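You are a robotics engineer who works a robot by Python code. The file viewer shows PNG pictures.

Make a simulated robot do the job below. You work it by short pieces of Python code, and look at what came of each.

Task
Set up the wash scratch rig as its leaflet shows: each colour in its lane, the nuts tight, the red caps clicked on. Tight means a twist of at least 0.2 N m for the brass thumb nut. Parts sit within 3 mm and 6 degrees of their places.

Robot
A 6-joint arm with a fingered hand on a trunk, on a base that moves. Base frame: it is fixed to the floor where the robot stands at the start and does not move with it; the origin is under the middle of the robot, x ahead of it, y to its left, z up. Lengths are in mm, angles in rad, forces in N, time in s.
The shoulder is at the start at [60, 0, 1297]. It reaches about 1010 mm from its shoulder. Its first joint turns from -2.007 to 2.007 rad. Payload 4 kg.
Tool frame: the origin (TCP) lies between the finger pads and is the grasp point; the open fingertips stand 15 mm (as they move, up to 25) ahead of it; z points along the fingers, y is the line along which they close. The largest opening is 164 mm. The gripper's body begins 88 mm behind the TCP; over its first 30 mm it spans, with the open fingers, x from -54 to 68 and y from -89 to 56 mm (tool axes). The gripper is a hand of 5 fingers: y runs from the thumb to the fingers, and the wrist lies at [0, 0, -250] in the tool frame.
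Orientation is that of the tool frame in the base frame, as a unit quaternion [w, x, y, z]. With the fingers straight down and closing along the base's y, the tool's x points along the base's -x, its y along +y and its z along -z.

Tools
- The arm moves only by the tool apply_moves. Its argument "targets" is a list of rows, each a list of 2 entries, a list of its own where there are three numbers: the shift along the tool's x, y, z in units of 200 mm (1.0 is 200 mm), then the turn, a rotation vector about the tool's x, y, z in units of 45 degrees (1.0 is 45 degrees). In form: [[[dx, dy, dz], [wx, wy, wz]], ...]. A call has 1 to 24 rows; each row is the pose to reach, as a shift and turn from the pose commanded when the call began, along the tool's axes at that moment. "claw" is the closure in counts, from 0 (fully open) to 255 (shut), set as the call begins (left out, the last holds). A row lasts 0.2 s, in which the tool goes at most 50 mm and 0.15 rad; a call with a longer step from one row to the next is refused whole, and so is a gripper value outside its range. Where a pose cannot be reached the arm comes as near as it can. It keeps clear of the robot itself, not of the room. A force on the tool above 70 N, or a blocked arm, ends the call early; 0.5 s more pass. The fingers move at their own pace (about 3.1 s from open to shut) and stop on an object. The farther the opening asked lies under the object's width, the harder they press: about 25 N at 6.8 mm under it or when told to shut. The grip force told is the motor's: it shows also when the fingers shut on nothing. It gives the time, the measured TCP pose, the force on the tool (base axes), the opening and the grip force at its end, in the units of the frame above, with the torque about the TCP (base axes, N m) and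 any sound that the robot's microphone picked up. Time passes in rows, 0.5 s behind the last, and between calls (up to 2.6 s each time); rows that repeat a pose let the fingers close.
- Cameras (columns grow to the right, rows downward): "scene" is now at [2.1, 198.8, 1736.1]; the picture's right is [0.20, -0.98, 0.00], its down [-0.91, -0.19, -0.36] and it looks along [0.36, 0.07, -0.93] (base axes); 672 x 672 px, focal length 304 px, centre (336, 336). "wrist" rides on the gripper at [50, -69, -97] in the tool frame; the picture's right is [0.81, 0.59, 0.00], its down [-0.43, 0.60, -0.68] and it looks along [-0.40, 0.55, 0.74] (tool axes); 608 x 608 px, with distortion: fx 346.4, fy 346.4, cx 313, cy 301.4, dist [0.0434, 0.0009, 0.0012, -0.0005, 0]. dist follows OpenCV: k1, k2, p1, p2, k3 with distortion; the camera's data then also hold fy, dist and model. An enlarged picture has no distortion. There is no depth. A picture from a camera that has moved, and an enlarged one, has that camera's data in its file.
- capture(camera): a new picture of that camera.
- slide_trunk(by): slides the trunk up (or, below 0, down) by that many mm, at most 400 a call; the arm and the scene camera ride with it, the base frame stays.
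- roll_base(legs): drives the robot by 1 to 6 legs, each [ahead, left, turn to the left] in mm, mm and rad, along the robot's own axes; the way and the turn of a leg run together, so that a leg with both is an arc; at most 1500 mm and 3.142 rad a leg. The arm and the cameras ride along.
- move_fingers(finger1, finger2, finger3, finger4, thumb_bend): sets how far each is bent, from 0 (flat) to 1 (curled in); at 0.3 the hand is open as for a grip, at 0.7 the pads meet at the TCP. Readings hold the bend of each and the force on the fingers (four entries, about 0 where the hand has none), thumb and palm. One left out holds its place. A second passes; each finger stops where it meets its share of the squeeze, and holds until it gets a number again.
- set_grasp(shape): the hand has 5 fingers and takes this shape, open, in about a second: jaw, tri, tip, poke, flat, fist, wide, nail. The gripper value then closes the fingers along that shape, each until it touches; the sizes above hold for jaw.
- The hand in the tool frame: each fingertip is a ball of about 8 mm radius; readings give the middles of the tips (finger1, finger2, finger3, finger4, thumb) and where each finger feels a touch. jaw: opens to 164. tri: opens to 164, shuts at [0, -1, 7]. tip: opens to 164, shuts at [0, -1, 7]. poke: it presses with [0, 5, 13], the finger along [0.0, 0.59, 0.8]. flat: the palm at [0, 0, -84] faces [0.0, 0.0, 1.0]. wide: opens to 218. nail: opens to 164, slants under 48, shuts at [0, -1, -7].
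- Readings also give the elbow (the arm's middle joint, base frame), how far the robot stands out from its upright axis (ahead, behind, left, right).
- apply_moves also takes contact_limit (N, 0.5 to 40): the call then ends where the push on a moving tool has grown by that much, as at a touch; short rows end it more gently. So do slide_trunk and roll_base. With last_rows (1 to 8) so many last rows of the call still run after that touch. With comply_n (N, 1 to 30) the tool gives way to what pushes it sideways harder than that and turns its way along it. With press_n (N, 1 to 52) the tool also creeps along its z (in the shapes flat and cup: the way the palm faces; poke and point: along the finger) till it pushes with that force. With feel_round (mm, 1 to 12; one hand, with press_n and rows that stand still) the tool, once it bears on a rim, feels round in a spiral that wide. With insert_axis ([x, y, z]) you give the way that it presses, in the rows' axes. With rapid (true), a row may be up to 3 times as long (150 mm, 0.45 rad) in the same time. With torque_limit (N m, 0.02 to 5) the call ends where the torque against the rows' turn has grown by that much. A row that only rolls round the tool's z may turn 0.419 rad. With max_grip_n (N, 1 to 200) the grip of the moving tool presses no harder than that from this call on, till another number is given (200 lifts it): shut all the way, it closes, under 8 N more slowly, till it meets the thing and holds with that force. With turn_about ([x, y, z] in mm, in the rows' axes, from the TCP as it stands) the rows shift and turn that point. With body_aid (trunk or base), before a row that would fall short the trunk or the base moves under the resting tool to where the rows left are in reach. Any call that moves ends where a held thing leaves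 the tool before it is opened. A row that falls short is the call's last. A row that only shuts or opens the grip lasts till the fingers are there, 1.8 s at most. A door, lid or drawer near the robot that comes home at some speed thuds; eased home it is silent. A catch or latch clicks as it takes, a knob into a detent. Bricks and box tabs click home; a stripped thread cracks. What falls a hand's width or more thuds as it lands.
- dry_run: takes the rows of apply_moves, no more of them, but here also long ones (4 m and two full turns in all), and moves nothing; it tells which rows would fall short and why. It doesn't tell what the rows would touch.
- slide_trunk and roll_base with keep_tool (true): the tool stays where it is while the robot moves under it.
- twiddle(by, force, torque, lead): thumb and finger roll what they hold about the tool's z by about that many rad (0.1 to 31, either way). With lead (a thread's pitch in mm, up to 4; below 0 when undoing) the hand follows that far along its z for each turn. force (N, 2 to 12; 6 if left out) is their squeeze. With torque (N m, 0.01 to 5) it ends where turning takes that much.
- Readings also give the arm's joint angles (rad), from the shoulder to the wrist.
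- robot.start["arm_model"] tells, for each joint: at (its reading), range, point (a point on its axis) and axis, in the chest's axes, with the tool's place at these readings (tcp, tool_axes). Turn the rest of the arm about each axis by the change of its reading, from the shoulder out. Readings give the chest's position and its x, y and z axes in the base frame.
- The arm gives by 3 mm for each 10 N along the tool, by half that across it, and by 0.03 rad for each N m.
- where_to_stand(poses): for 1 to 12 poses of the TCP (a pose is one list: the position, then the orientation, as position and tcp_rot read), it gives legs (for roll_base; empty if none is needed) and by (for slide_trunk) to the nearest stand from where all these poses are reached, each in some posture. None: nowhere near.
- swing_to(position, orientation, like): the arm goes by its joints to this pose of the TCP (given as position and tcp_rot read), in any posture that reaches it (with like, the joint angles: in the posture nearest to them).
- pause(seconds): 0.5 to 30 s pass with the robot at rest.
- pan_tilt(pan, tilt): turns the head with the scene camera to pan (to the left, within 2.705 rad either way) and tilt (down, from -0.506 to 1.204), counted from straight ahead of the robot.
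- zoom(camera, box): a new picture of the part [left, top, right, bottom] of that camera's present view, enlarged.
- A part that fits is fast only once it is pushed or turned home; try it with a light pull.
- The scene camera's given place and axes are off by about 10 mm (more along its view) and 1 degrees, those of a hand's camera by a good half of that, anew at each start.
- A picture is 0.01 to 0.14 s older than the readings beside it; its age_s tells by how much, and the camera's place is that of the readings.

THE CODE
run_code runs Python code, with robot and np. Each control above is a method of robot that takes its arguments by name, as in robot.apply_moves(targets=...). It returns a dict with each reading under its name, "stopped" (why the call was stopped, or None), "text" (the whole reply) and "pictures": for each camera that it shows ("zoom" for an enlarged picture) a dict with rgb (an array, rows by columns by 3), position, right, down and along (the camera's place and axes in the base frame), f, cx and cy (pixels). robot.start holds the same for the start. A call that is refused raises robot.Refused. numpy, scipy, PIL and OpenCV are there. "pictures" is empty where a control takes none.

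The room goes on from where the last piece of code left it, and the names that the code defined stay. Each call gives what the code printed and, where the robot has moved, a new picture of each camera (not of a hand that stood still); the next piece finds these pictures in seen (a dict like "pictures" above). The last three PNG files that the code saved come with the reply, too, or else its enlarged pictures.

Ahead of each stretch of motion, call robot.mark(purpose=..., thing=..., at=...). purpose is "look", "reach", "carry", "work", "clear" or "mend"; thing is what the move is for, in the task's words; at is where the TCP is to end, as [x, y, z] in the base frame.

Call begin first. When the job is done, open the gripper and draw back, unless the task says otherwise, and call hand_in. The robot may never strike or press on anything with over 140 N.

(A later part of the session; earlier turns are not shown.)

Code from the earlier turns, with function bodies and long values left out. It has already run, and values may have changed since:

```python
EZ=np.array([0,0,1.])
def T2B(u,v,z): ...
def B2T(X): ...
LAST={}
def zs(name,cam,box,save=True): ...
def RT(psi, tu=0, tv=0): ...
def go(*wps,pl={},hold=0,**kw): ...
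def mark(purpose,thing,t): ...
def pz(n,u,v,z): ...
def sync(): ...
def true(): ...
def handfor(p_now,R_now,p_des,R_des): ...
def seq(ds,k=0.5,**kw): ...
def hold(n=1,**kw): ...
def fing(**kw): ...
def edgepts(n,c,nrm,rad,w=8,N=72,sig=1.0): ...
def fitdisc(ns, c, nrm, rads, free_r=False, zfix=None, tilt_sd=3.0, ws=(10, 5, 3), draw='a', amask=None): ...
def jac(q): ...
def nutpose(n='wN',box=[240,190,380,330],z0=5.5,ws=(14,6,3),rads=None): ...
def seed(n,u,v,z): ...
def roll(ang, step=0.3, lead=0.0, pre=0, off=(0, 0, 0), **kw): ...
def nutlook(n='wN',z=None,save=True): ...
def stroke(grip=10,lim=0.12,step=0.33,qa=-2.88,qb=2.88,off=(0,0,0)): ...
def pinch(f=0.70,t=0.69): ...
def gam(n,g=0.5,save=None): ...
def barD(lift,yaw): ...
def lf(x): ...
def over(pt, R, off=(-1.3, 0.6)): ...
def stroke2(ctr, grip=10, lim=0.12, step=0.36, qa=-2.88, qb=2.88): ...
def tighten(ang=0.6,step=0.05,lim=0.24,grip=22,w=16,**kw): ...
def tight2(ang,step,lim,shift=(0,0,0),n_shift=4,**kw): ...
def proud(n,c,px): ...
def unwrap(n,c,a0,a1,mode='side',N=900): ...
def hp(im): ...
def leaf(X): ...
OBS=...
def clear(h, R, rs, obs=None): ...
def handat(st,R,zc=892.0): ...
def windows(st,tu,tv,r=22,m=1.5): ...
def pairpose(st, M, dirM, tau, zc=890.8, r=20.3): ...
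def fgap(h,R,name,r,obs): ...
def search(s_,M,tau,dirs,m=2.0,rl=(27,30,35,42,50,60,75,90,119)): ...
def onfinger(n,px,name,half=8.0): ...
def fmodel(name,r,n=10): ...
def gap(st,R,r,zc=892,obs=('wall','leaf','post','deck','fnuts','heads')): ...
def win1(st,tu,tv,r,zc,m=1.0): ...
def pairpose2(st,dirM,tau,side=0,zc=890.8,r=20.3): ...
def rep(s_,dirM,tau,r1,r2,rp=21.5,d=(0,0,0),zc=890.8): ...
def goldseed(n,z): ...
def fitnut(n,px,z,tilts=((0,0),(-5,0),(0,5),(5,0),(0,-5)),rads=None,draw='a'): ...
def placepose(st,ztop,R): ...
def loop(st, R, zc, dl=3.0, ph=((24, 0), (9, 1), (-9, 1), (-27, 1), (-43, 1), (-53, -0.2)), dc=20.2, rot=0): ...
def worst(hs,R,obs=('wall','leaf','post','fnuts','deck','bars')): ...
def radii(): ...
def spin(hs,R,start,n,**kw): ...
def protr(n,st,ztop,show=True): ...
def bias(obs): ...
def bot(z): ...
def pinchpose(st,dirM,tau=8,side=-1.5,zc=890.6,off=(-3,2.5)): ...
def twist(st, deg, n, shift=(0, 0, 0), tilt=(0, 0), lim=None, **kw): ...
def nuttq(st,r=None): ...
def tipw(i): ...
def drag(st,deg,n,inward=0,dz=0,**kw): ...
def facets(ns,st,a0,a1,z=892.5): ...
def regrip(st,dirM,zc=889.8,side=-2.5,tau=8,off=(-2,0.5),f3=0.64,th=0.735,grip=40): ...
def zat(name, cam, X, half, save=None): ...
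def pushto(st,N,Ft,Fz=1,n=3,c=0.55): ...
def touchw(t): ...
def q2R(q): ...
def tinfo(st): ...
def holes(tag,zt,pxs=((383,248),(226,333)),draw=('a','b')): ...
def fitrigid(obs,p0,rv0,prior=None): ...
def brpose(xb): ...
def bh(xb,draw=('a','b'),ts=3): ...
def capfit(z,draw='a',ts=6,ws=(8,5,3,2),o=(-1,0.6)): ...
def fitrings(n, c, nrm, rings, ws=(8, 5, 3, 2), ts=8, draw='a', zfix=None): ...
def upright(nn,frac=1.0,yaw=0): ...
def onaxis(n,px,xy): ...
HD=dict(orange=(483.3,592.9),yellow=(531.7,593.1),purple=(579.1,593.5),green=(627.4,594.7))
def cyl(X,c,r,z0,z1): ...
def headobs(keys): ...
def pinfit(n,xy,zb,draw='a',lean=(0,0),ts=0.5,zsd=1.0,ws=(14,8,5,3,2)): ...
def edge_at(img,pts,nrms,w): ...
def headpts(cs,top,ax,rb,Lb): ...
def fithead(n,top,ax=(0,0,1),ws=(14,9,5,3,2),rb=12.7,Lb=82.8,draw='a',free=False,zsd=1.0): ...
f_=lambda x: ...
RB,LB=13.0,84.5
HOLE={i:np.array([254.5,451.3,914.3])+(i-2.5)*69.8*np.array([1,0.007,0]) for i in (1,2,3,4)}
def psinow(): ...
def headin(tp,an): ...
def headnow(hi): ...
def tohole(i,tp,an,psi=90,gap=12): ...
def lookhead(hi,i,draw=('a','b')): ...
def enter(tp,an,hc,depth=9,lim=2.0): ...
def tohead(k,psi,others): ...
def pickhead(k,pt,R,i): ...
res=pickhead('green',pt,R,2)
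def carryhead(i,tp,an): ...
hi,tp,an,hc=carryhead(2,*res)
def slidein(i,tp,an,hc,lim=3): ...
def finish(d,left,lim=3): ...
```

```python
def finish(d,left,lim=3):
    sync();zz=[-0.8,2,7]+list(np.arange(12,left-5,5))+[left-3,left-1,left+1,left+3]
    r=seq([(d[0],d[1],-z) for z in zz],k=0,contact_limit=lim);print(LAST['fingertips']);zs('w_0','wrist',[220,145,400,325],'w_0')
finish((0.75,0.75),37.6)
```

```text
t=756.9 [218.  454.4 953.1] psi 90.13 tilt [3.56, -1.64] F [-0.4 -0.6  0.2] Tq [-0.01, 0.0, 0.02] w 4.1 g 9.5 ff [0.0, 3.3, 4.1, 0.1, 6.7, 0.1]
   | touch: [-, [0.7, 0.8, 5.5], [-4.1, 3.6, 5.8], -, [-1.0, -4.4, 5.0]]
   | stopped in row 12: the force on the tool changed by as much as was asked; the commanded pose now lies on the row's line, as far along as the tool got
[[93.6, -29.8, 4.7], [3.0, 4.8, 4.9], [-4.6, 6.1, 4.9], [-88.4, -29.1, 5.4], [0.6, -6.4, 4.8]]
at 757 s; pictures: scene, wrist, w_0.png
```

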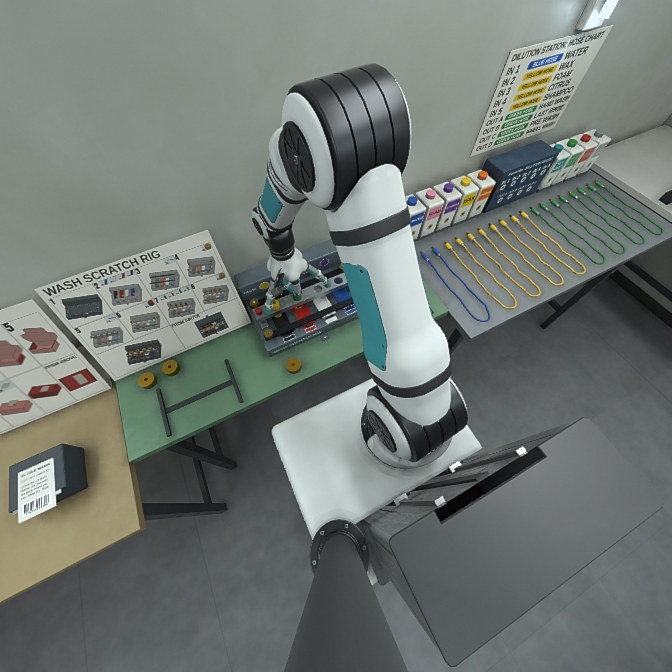

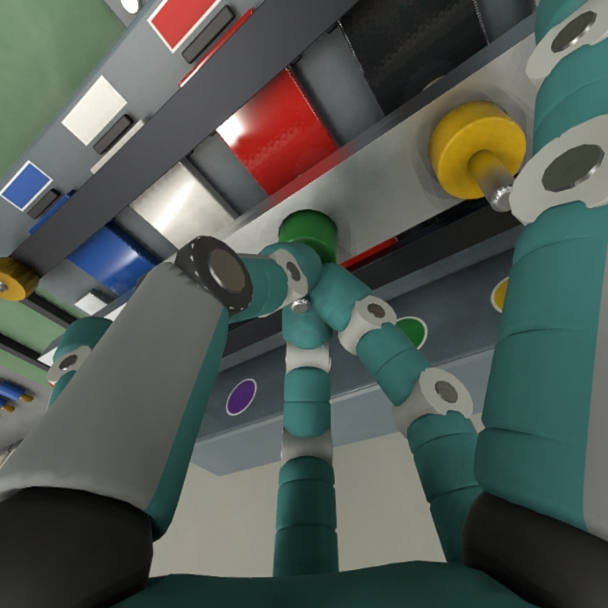

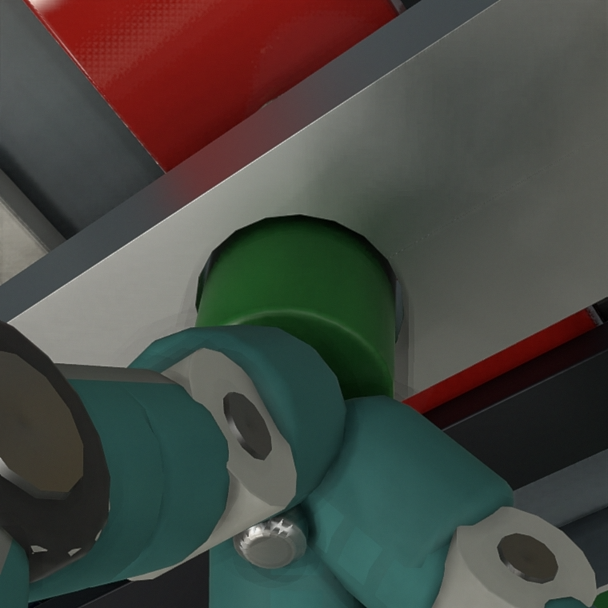

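```python
OBS['brnut']=lambda X:cyl(X,(408.7,514.5),13,860,893)
for psi in (118,125,130): print(psi,clear((*HD['orange'],903),RT(psi),dict(f1=119,f2=20,f3=20,f4=119,th=20),['wall','brnut']),clear((*HD['orange'],903),RT(psi),dict(f1=94,f2=10,f3=10,f4=94,th=10),['wall','brnut']))
```

```text
118 {'wall': (-0.1, 'f2'), 'brnut': (19.0, 'f1')} {'wall': (0.9, 'f1'), 'brnut': (-4.1, 'f1')}
125 {'wall': (-2.2, 'f2'), 'brnut': (20.0, 'f1')} {'wall': (7.8, 'f1'), 'brnut': (-1.5, 'f1')}
130 {'wall': (-3.3, 'f2'), 'brnut': (23.0, 'f1')} {'wall': (8.6, 'f2'), 'brnut': (4.3, 'f1')}
at 757 s; pictures: none, as the robot has not moved
```

```python
R=RT(125,-2,0);print(clear((*HD['orange'],904),R,dict(f1=119,f2=16.5,f3=16.5,f4=119,th=16.5),['wall','brnut']))
sync();p=true();mark('clear','green head',(p[0],p[1],990));hold(1,w=17);sync();p=true();h=over((*HD['orange'],904),R);print(LAST['fingertips'])
mark('reach','orange head',h)
go((p[0],p[1],p[2]+42),(h[0]-15,h[1]-25,995,R),(h[0]+1,h[1],975),(h[0]+1,h[1],938,R),pl=dict(vend=7,blend=28))
zat('w_0','wrist',(*HD['orange'],890),60,False)
cc,nn=fitdisc('w_0',T2B(*HD['orange'],904.8),EZ,[3.9],zfix=(904.8,0.05),tilt_sd=0.05,ws=(20,12,6,3),draw='a');pt=B2T(cc)
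zs('sA','scene',[250,265,330,345])
```

```text
{'wall': (3.1, 'f2'), 'brnut': (23.5, 'f1')}
t=758.4 [218.1 454.5 952.9] psi 90.13 tilt [3.56, -1.63] F [0.  0.  0.2] Tq [-0.0, -0.03, 0.02] w 17.9 g 0.0 ff [0.0, 0.0, 0.1, 0.0, 0.0, 0.1]
   err [ 0.1  0.1 -0.3] [0.01, -0.0, 0.01]
[[107.5, -34.6, -5.8], [9.7, 13.0, 5.6], [-10.9, 13.1, 5.5], [-110.7, -35.3, -9.8], [-0.4, -15.4, 6.6]]
t=761.5 [483.3 590.5 937.3] psi 125.00 tilt [-2.05, 0.3] F [0.2 0.6 0.5] Tq [-0.0, 0.04, -0.01] w 17.8 g 0.1 ff [0.0, 0.0, 0.0, 0.0, 0.0, 0.1]
   err [-0.3 -1.2 -0.7] [0.31, 0.05, 0.01]
  disc [485.4 591.5 904.8] lean [-0.0, -0.0] r [3.9] inl 0.79
at 762 s; pictures: scene, wrist, a.png, sA.png
```

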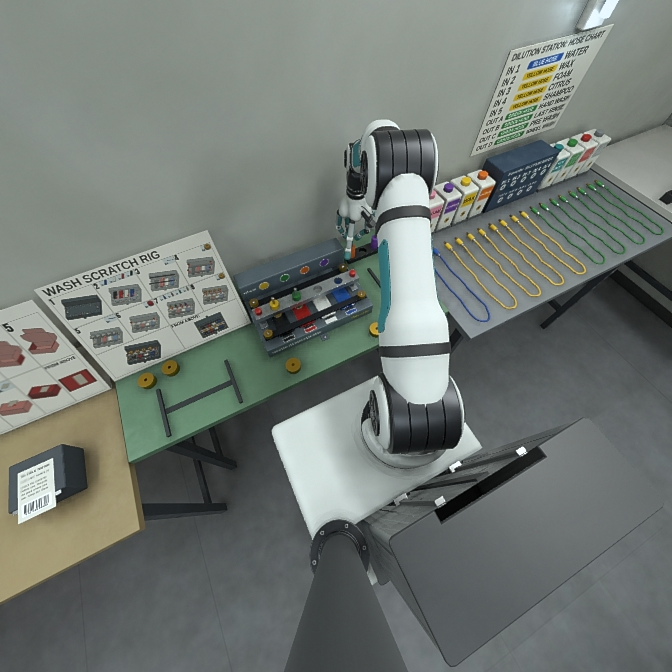

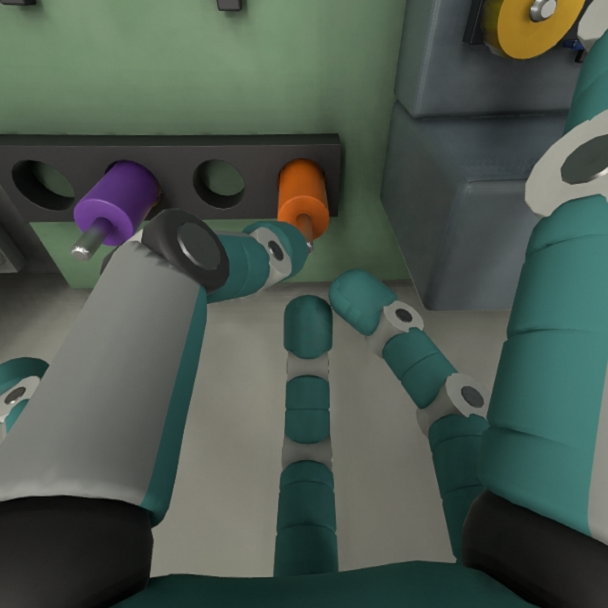

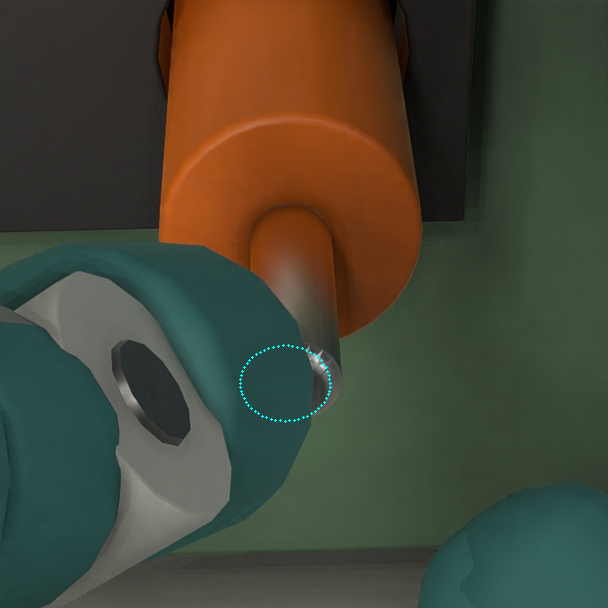

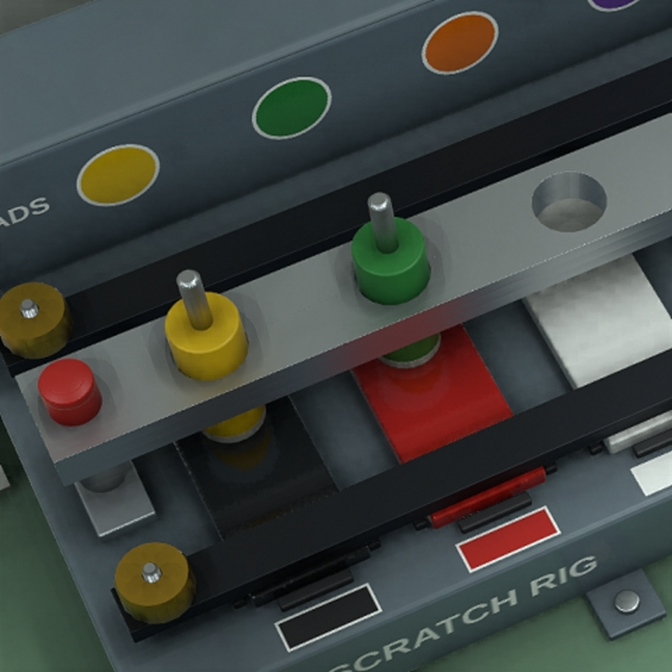

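```python
cc,nn=fitdisc('w_0',seed('w_0',291,232,878.7),EZ,[12.8],zfix=(878.7,0.05),tilt_sd=0.05,ws=(8,5,3),draw='b');print(pz('w_0',296,378,904.3))
pt=(B2T(cc)+pz('w_0',296,378,904.3))/2
res=pickhead('orange',pt+[0.3,0,0],R,3)
```

```text
disc [484.4 592.3 878.7] lean [-0.0, 0.0] r [12.8] inl 0.50
[484.5 591.3 904.3]
t=764.0 [482.  588.2 902.6] psi 125.00 tilt [-2.06, 0.17] F [0.9 0.  0.9] Tq [0.01, -0.01, 0.04] w 17.8 g 0.0 ff [0.0, 0.0, 0.1, 0.1, 0.0, 0.0]
   err [-2.1 -2.4 -0.4] [0.17, 0.06, 0.02]
t=765.5 [482.1 588.1 902.3] psi 125.00 tilt [-2.07, 0.15] F [ 0.1  0.3 -0.7] Tq [0.02, 0.01, -0.01] w 4.8 g 7.1 ff [0.1, 3.0, 4.8, 0.1, 6.2, 0.0]
   | touch: [-, [1.2, 2.7, 6.3], [-2.9, 2.6, 6.8], -, [-0.1, -4.9, 5.8]]
   err [ 0.1 -0.1 -0.3] [-0.02, 0.01, -0.0]
t=767.1 [483.2 588.2 943. ] psi 125.01 tilt [-2.17, 0.31] F [ 0.4  0.4 -0.4] Tq [0.01, 0.02, -0.03] w 3.8 g 6.9 ff [0.1, 2.8, 4.9, 0.0, 6.9, 0.0]
   | touch: [-, [1.7, 1.5, 5.8], [-3.0, 1.8, 7.0], -, [0.1, -4.1, 5.7]]
   err [1.1 0.1 0.7] [0.16, 0.1, 0.01]
[[94.9, -30.8, 2.5], [6.1, 6.9, 6.4], [-5.9, 7.9, 6.3], [-100.4, -33.1, 0.4], [-0.8, -10.5, 5.7]]
  head top [484.6 587.8 945.8] lean [2.9, -0.7] foot [480.3 588.8 861.5] r,L [13.0, 84.5] inl 0.98 top in tool [-0.8, -1.1, -2.9]
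at 767 s; pictures: scene, wrist, b.png, a.png
```

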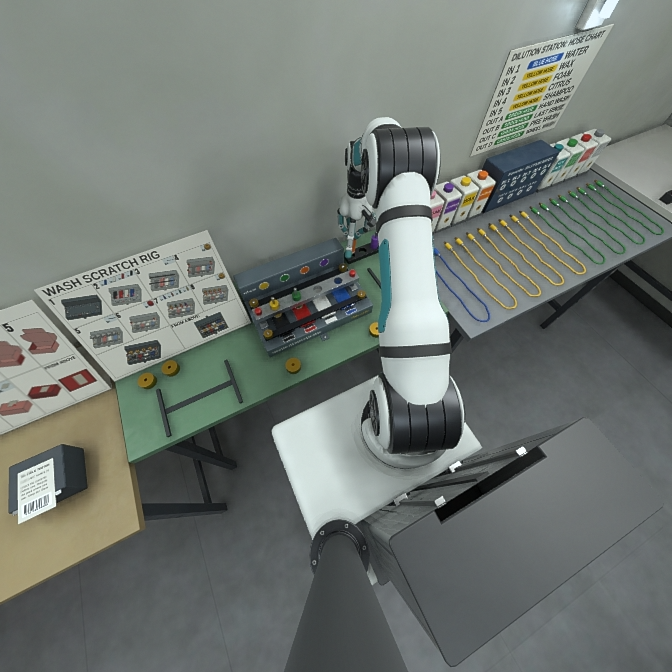

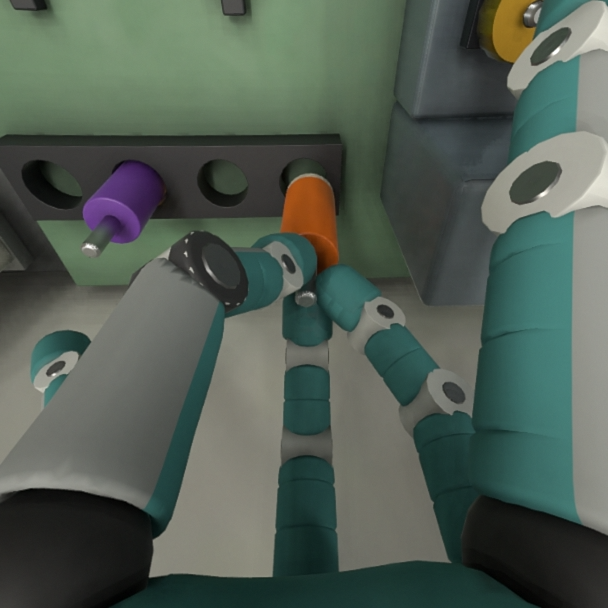

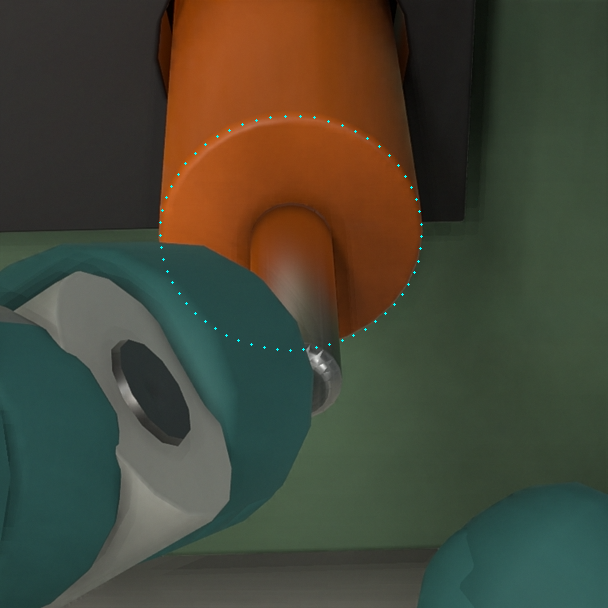

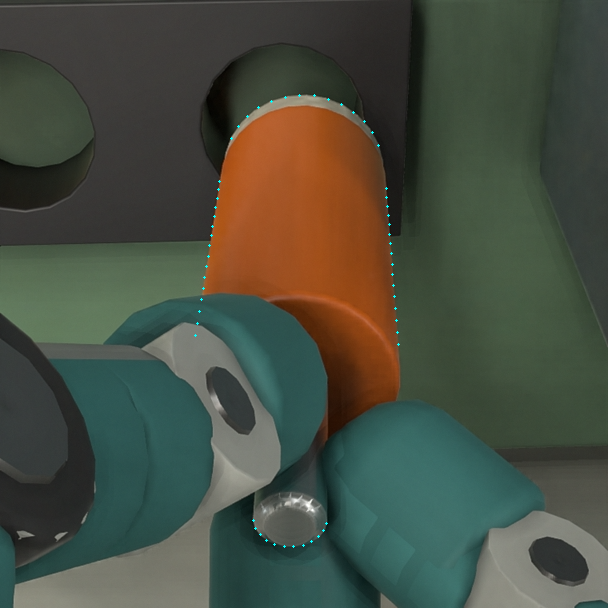

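```python
hi,tp,an,hc=carryhead(3,*res)
def zbias(st=(409.3,390.5)):
    zat('w_2','wrist',(*st,892.3),50,False)
    cn,_=fitdisc('w_2',T2B(*st,892.3),EZ,[12.58],zfix=(892.3,1.5),tilt_sd=0.3,ws=(15,8,4,2),draw='c');return B2T(cn)-[*st,892.3]
print(zbias())
```

```text
t=770.7 [ 288.1  455.7 1009. ] psi 90.03 tilt [0.65, -0.94] F [-0.2  0.4 -0.6] Tq [0.0, 0.0, 0.0] w 4.2 g 7.1 ff [0.0, 2.7, 5.0, 0.0, 6.8, 0.0]
   | touch: [-, [2.0, 2.6, 6.1], [-3.3, 3.3, 7.2], -, [-2.1, -4.4, 5.8]]
   err [-0.5  3.2  1.1] [-0.22, -0.24, 0.02]
[[94.9, -30.8, 2.5], [6.1, 8.1, 7.5], [-6.7, 8.1, 7.6], [-96.3, -31.5, 2.6], [0.1, -9.4, 7.1]]
  head top [ 287.9  454.6 1013.4] lean [-2.4, 1.2] foot [291.4 452.8 929. ] r,L [13.0, 84.5] inl 0.90 top in tool [0.2, -1.2, -4.4]
  rings [290.3 452.9 914.3] lean [-0.0, 0.0] depths [-0.0] inl 0.78
  disc [411.1 390.3 892.7] lean [-0.0, -0.0] r [12.58] inl 1.00
[ 1.8 -0.2  0.4]
at 771 s; pictures: scene, wrist, a.png, b.png, c.png
```

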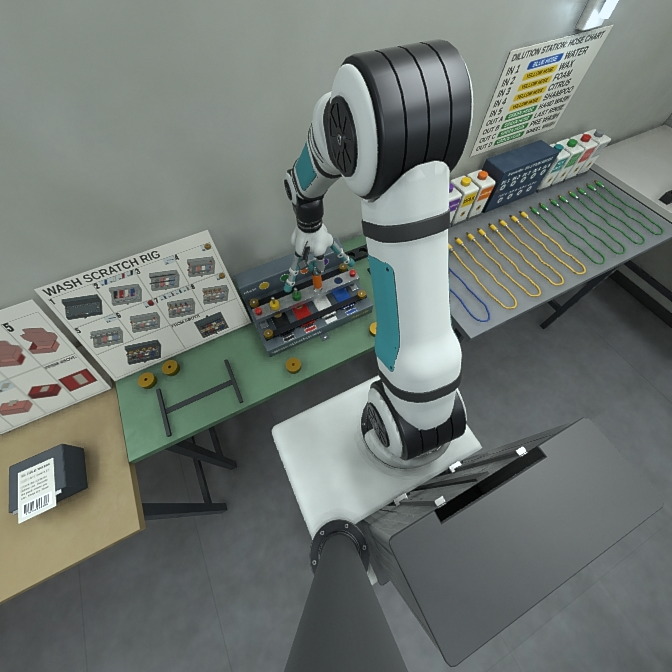

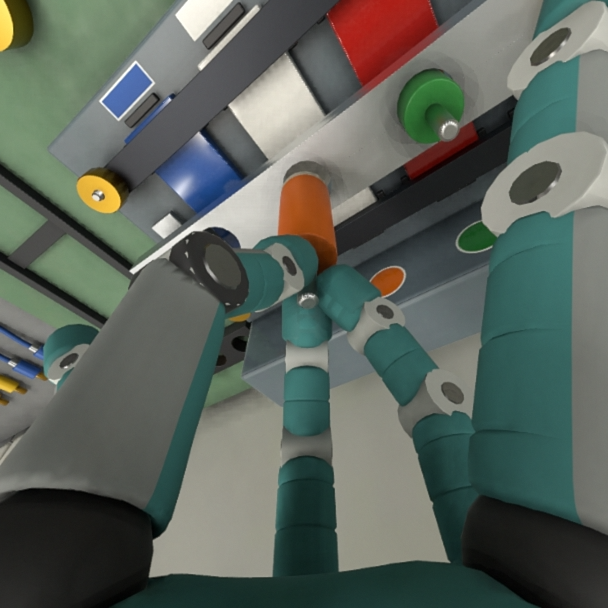

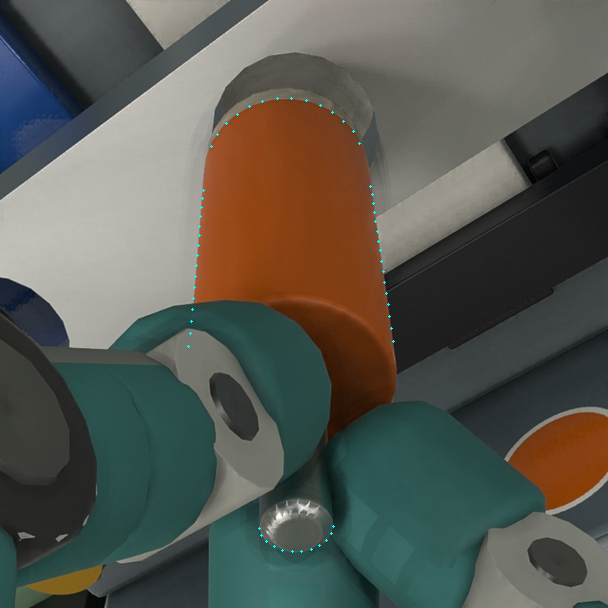

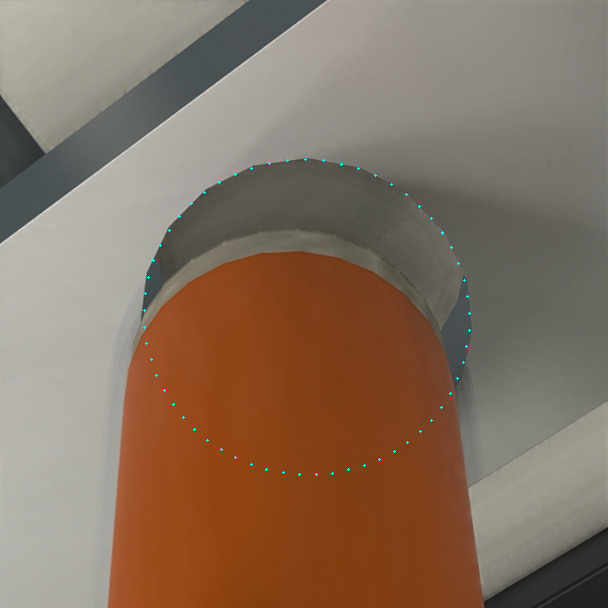

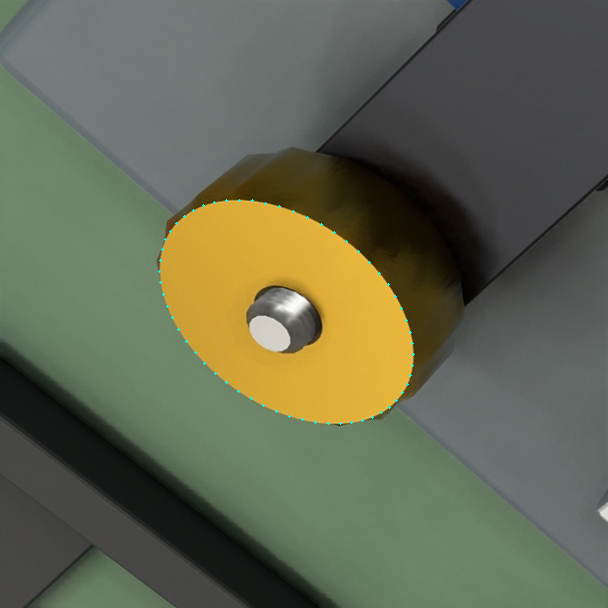

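```python
tp,an=fithead('w_0',tp,an,rb=RB,Lb=80.4,ws=(6,4,3,2),zsd=1.0);hi=headin(tp,an)
sync();D=upright(an,0.9);h,R=handfor(tp-LB*an,np.eye(3),[hc[0]-0.1,hc[1]-0.2,917.5],D)
go((*h,R),pl=dict(vmax=5,wmax=0.03,vend=2),contact_limit=2.5,k=0)
def lookhead2(hi,i):
    zs('w_0','wrist',[220,145,400,325],False);tp,an=fithead('w_0',*headnow(hi),rb=RB,Lb=80.4,ws=(5,4,3,2),zsd=0.5,draw='a')
    zat('w_1','wrist',HOLE[i],45,False)
    hc,_,_=fitrings('w_1',HOLE[i],(0,0,1),[(13.7,0,0.01,True)],ws=(12,8,5,3,2),ts=0.05,zfix=(914.3,0.05),draw='b');return tp,an,hc
tp,an,hc=lookhead2(hi,3);print(tp-LB*an,zbias())
```

```text
head top [ 289.   456.1 1011.6] lean [-1.2, 2.9] foot [290.7 452.  931.3] r,L [13.0, 80.4] inl 0.95 top in tool [-0.9, 0.3, -2.6]
t=771.7 [289.8 451.6 998.8] psi 90.04 tilt [-0.43, 1.54] F [-0.4  0.7 -1.1] Tq [-0.01, 0.0, -0.02] w 4.2 g 7.0 ff [0.0, 2.7, 5.1, 0.0, 6.8, 0.0]
   | touch: [-, [2.3, 3.1, 5.9], [-2.9, 3.2, 6.9], -, [-1.3, -4.4, 6.0]]
   err [ 0.7 -1.2 -0.5] [-0.16, -0.02, 0.02]
  head top [ 290.7  451.9 1001.5] lean [0.1, 0.6] foot [290.6 451.1 921.1] r,L [13.0, 80.4] inl 0.93 top in tool [-0.9, 0.3, -2.6]
  rings [290.  452.2 914.3] lean [0.0, 0.0] depths [-0.0] inl 0.79
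  disc [410.8 389.8 893.1] lean [-0.1, 0.0] r [12.58] inl 0.99
[290.6 451.  917. ] [ 1.5 -0.7  0.8]
at 772 s; pictures: scene, wrist, a.png, b.png, c.png
```

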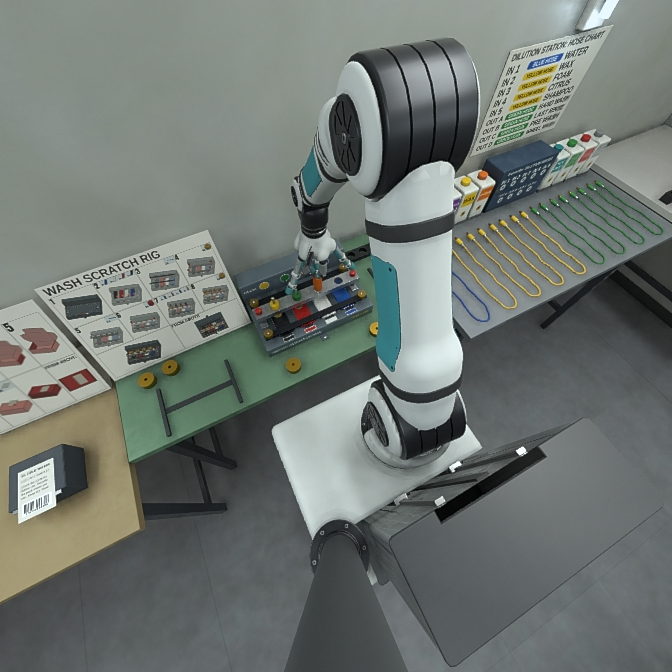

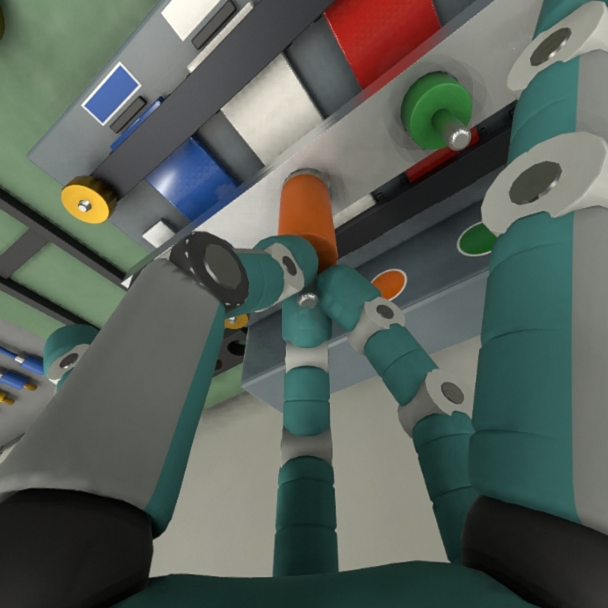

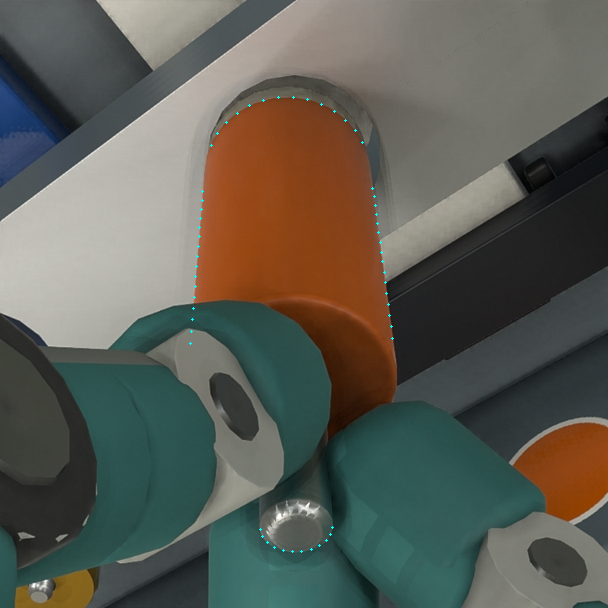

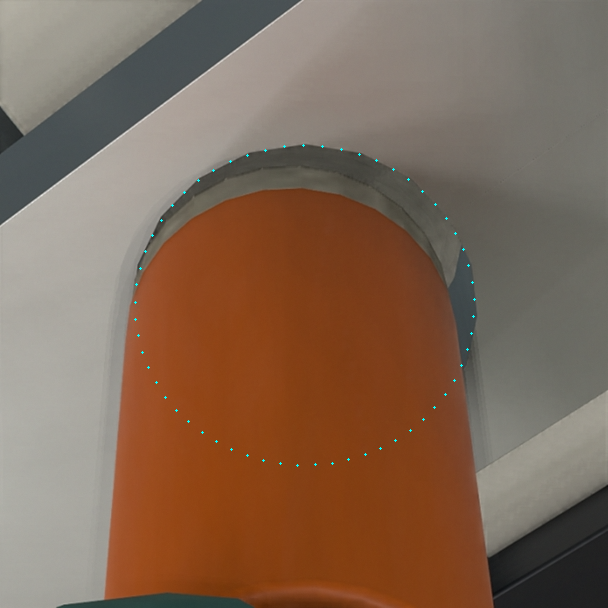

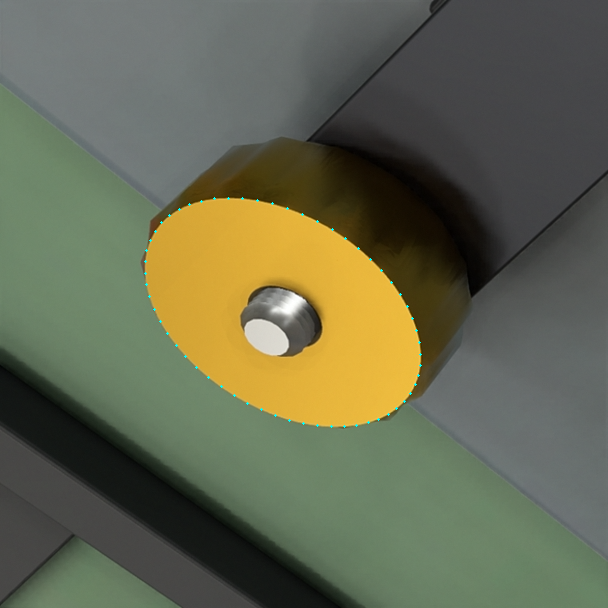

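```python
def godown(d,left,lim=3):
    sync();zz=[0.7,3.5,6.5,10]+list(np.arange(15,left-5,5))+[left-3,left-1,left+0.7,left+2.2,left+3.5]
    r=seq([(d[0],d[1],-z) for z in zz],k=0,contact_limit=lim);print(LAST['fingertips']);zs('w_0','wrist',[220,145,400,325],'w_0')
godown((-0.75,1.05),45)
```

```text
t=775.0 [287.8 456.2 955.5] psi 90.06 tilt [-0.34, 1.59] F [ 0.5 -0.5  0.7] Tq [0.02, -0.02, 0.06] w 3.9 g 8.5 ff [0.0, 3.4, 4.6, 0.1, 7.1, 0.0]
   | touch: [-, [2.0, 2.0, 5.3], [-2.5, 3.4, 5.9], -, [-0.4, -4.0, 5.9]]
   | stopped in row 13: the force on the tool changed by as much as was asked; the commanded pose now lies on the row's line, as far along as the tool got
[[94.9, -30.8, 2.5], [5.4, 6.9, 5.3], [-5.6, 7.0, 7.0], [-97.4, -31.8, 1.9], [0.3, -7.7, 5.1]]
at 775 s; pictures: scene, wrist, w_0.png
```

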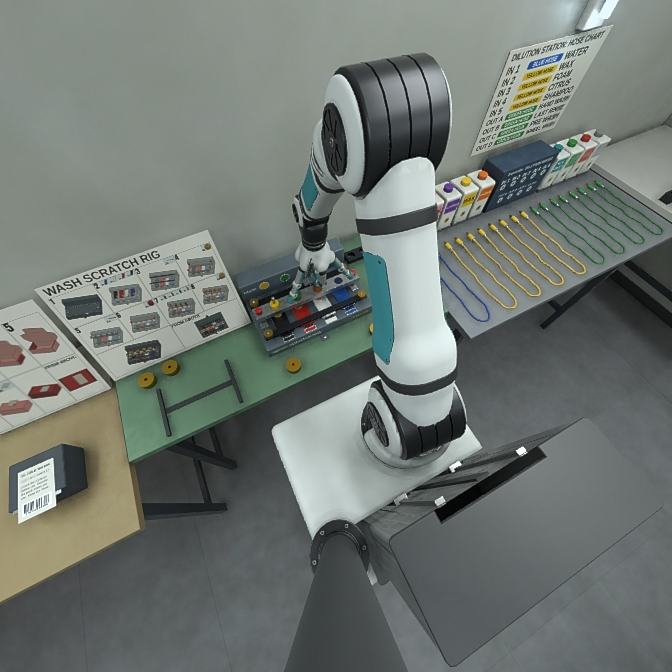

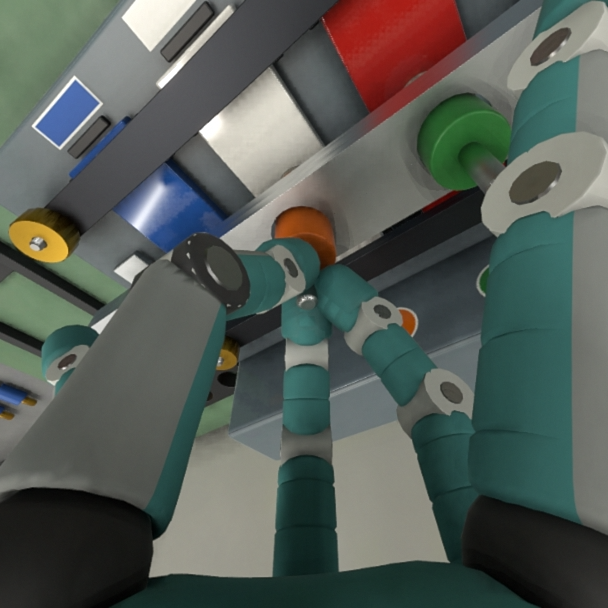

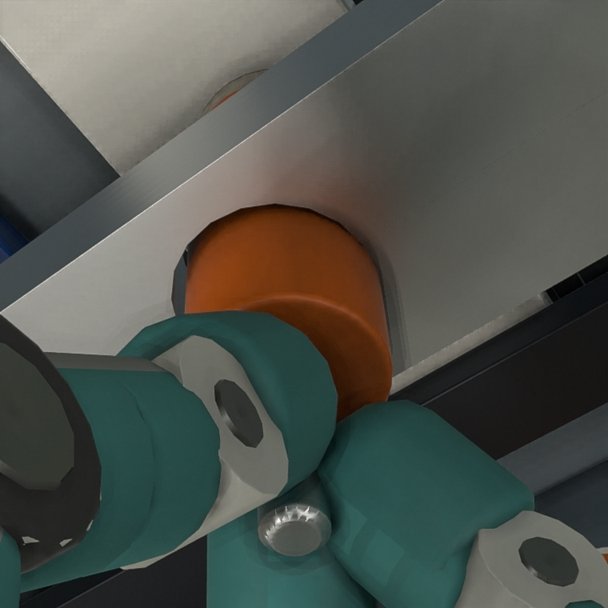

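```python
pt,R=tohead('purple',90,[])
zs('sA','scene',[280,255,360,335])
```

```text
{'oh': (73.0, 'cam'), 'wall': (20.9, 'f1'), 'carton': (11.7, 'f4')} {'oh': (73.0, 'cam'), 'wall': (50.8, 'f1'), 'carton': (24.8, 'f4')}
t=776.7 [287.9 456.1 955.2] psi 90.06 tilt [-0.35, 1.6] F [ 0.1 -0.4  0.1] Tq [-0.0, 0.04, 0.02] w 23.9 g 0.1 ff [0.1, 0.0, 0.1, 0.0, 0.0, 0.1]
   err [ 0.  -0.1 -0.3] [0.01, 0.01, -0.0]
t=780.3 [578.7 588.8 935.9] psi 89.95 tilt [-0.29, -0.18] F [-0.1 -0.8 -1. ] Tq [-0.01, 0.0, 0.01] w 24.2 g 0.0 ff [0.0, 0.0, 0.0, 0.0, 0.0, 0.0]
   err [ 0.9 -4.1  1.9] [-0.18, 0.29, -0.05]
  disc [579.4 593.1 904.8] lean [-0.0, 0.0] r [3.53] inl 0.57
at 780 s; pictures: scene, wrist, a.png, sA.png
```

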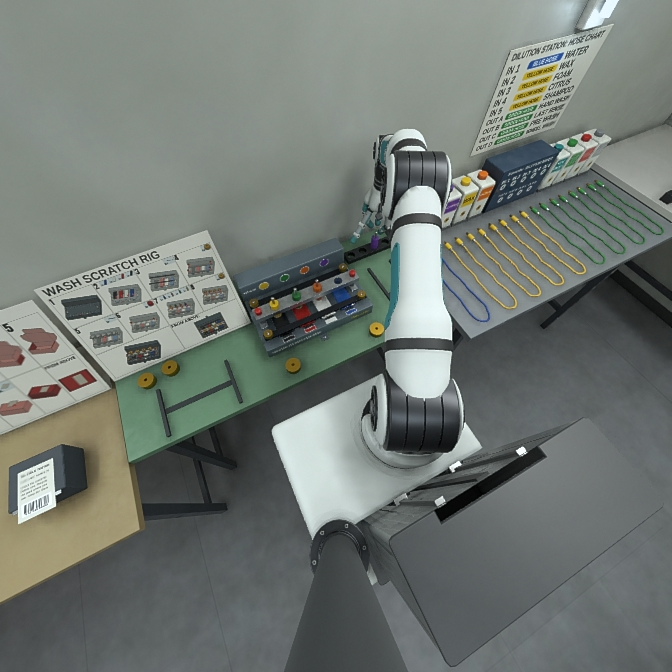

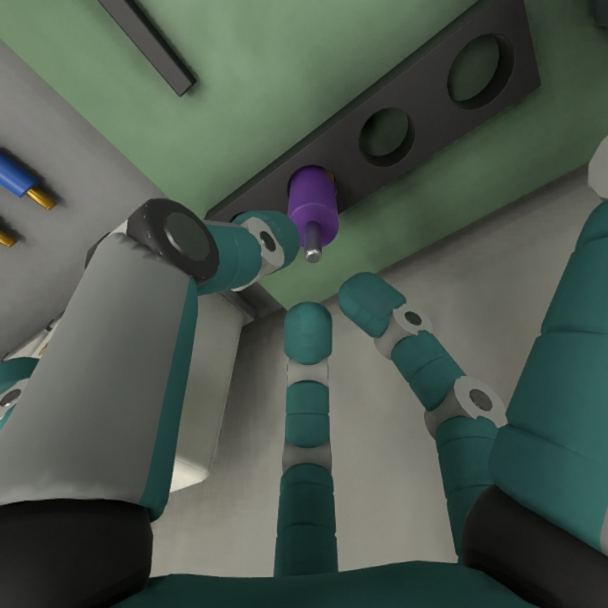

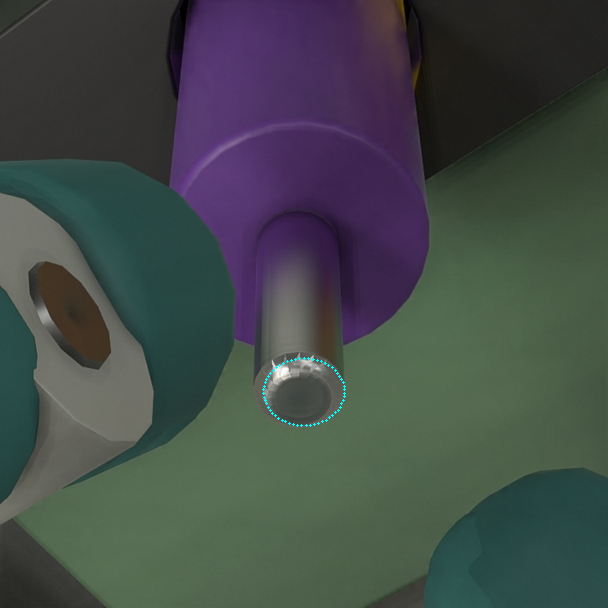

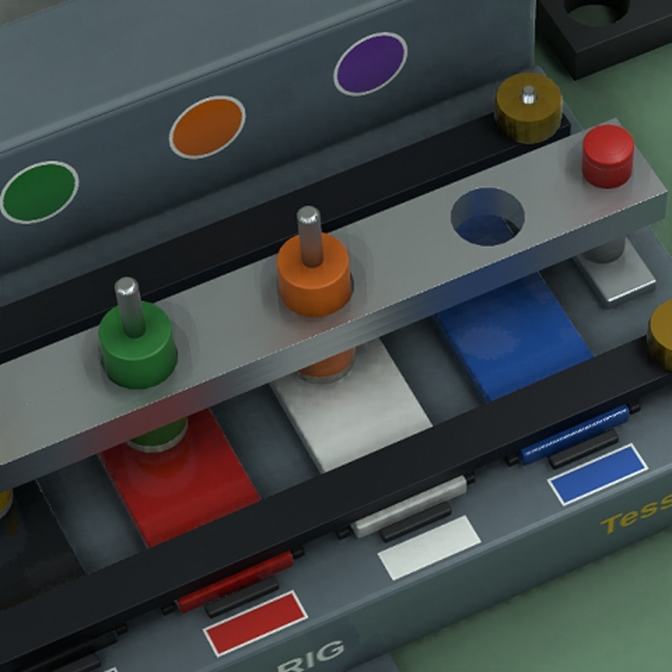

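```python
pt=pz('w_0',300,391,904.3);print(pt)
res=pickhead('purple',pt+[0.8,0.6,0],R,4)
```

```text
[579.8 593.1 904.3]
t=782.1 [579.6 593.2 901.3] psi 89.97 tilt [-0.03, 0.26] F [ 0.1 -0.7 -0.4] Tq [0.01, -0.03, 0.02] w 24.2 g 0.1 ff [0.1, 0.0, 0.0, 0.1, 0.1, 0.0]
   err [ 0.3  0.1 -1.7] [0.26, 0.03, -0.03]
t=783.4 [579.5 593.3 901.3] psi 89.97 tilt [-0.03, 0.26] F [0.2 0.3 0. ] Tq [0.01, -0.01, -0.03] w 0.8 g 7.1 ff [0.0, 3.8, 4.1, 0.0, 6.4, 0.0]
   | touch: [-, [3.0, 3.2, 6.8], [-2.4, 2.6, 8.8], -, [0.3, -3.8, 6.7]]
   err [-0.   0.1  0. ] [0.0, -0.0, -0.0]
t=784.9 [578.5 594.1 939.2] psi 89.95 tilt [-0.0, 0.31] F [ 0.1 -0.4 -0.8] Tq [0.01, 0.04, -0.03] w 0.7 g 7.0 ff [0.0, 4.2, 5.0, 0.1, 7.7, 0.0]
   | touch: [-, [3.2, 4.3, 7.0], [-2.1, 4.3, 8.3], -, [-0.3, -3.4, 7.1]]
   err [-1.   0.9 -2.1] [0.04, -0.03, -0.01]
[[89.7, -28.4, 5.2], [6.3, 9.4, 6.3], [-5.8, 8.5, 7.9], [-89.6, -28.9, 4.7], [0.1, -9.5, 7.3]]
  head top [578.5 595.1 942.5] lean [0.8, -0.1] foot [577.3 595.2 858. ] r,L [13.0, 84.5] inl 0.97 top in tool [0.0, 1.0, -3.4]
at 785 s; pictures: scene, wrist, a.png
```

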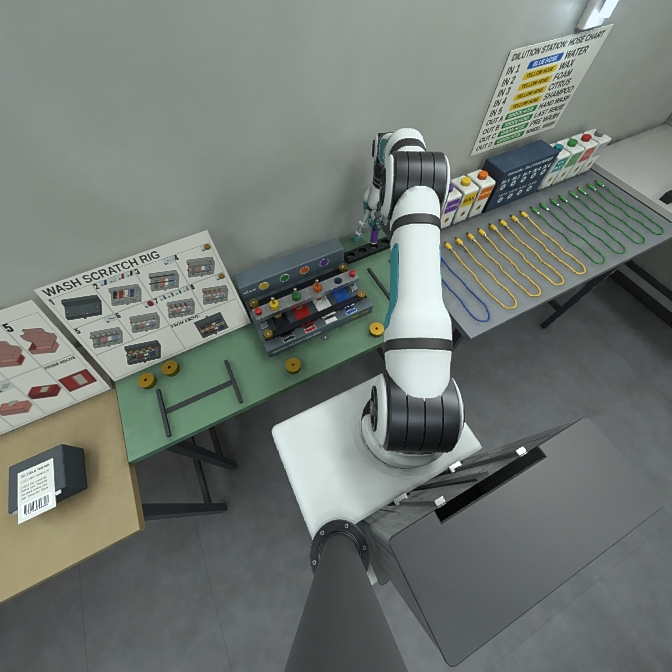

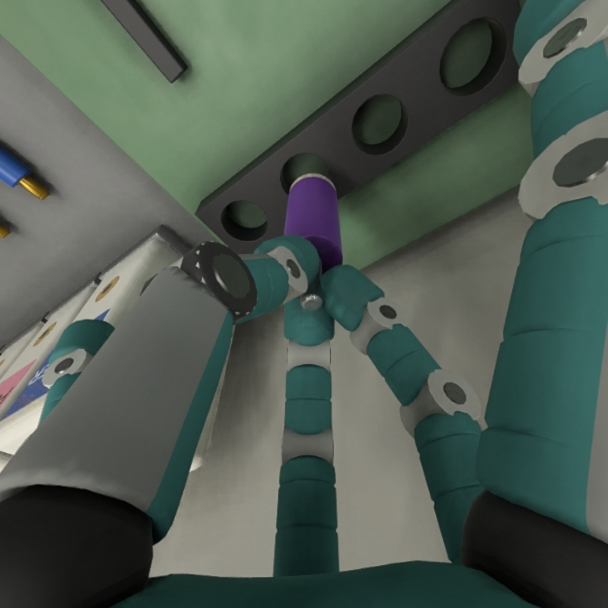

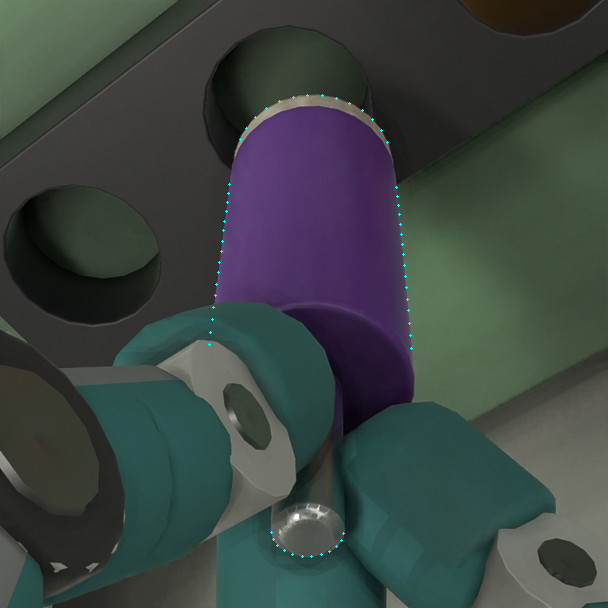

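```python
tp,an=res;hi=headin(tp,an);h,R=tohole(4,tp,an,gap=8);p=true()
go((p[0],p[1],1032),(h[0],h[1],1038,R),(*h,R),pl=dict(vend=5,blend=45,acc=12));print(LAST['fingertips'])
tp,an,hc=lookhead(hi,4);print(zbias())
```

```text
t=788.8 [ 359.6  451.8 1005.6] psi 90.05 tilt [0.61, 0.31] F [-0.8 -0.3 -1.5] Tq [0.01, 0.03, 0.02] w 1.6 g 10.4 ff [0.0, 6.0, 7.2, 0.1, 10.3, 0.0]
   | touch: [-, [3.0, 4.4, 6.7], [-2.1, 3.9, 7.0], -, [1.4, -3.0, 6.8]]
   err [0.3 0.7 2.2] [0.09, 0.18, 0.05]
[[89.7, -28.4, 5.2], [6.3, 9.4, 6.3], [-6.1, 7.9, 7.6], [-88.4, -28.6, 5.0], [-0.5, -8.3, 6.9]]
  head top [ 359.   452.7 1009.5] lean [-0.2, -0.8] foot [359.3 453.8 925. ] r,L [13.0, 84.5] inl 0.97 top in tool [0.5, 0.9, -3.9]
  rings [359.8 453.7 914.3] lean [0.0, 0.0] depths [-0.0] inl 0.89
  disc [410.4 391.2 891.9] lean [-0.0, -0.0] r [12.58] inl 1.00
[ 1.1  0.7 -0.4]
at 789 s; pictures: scene, wrist, a.png, b.png, c.png
```

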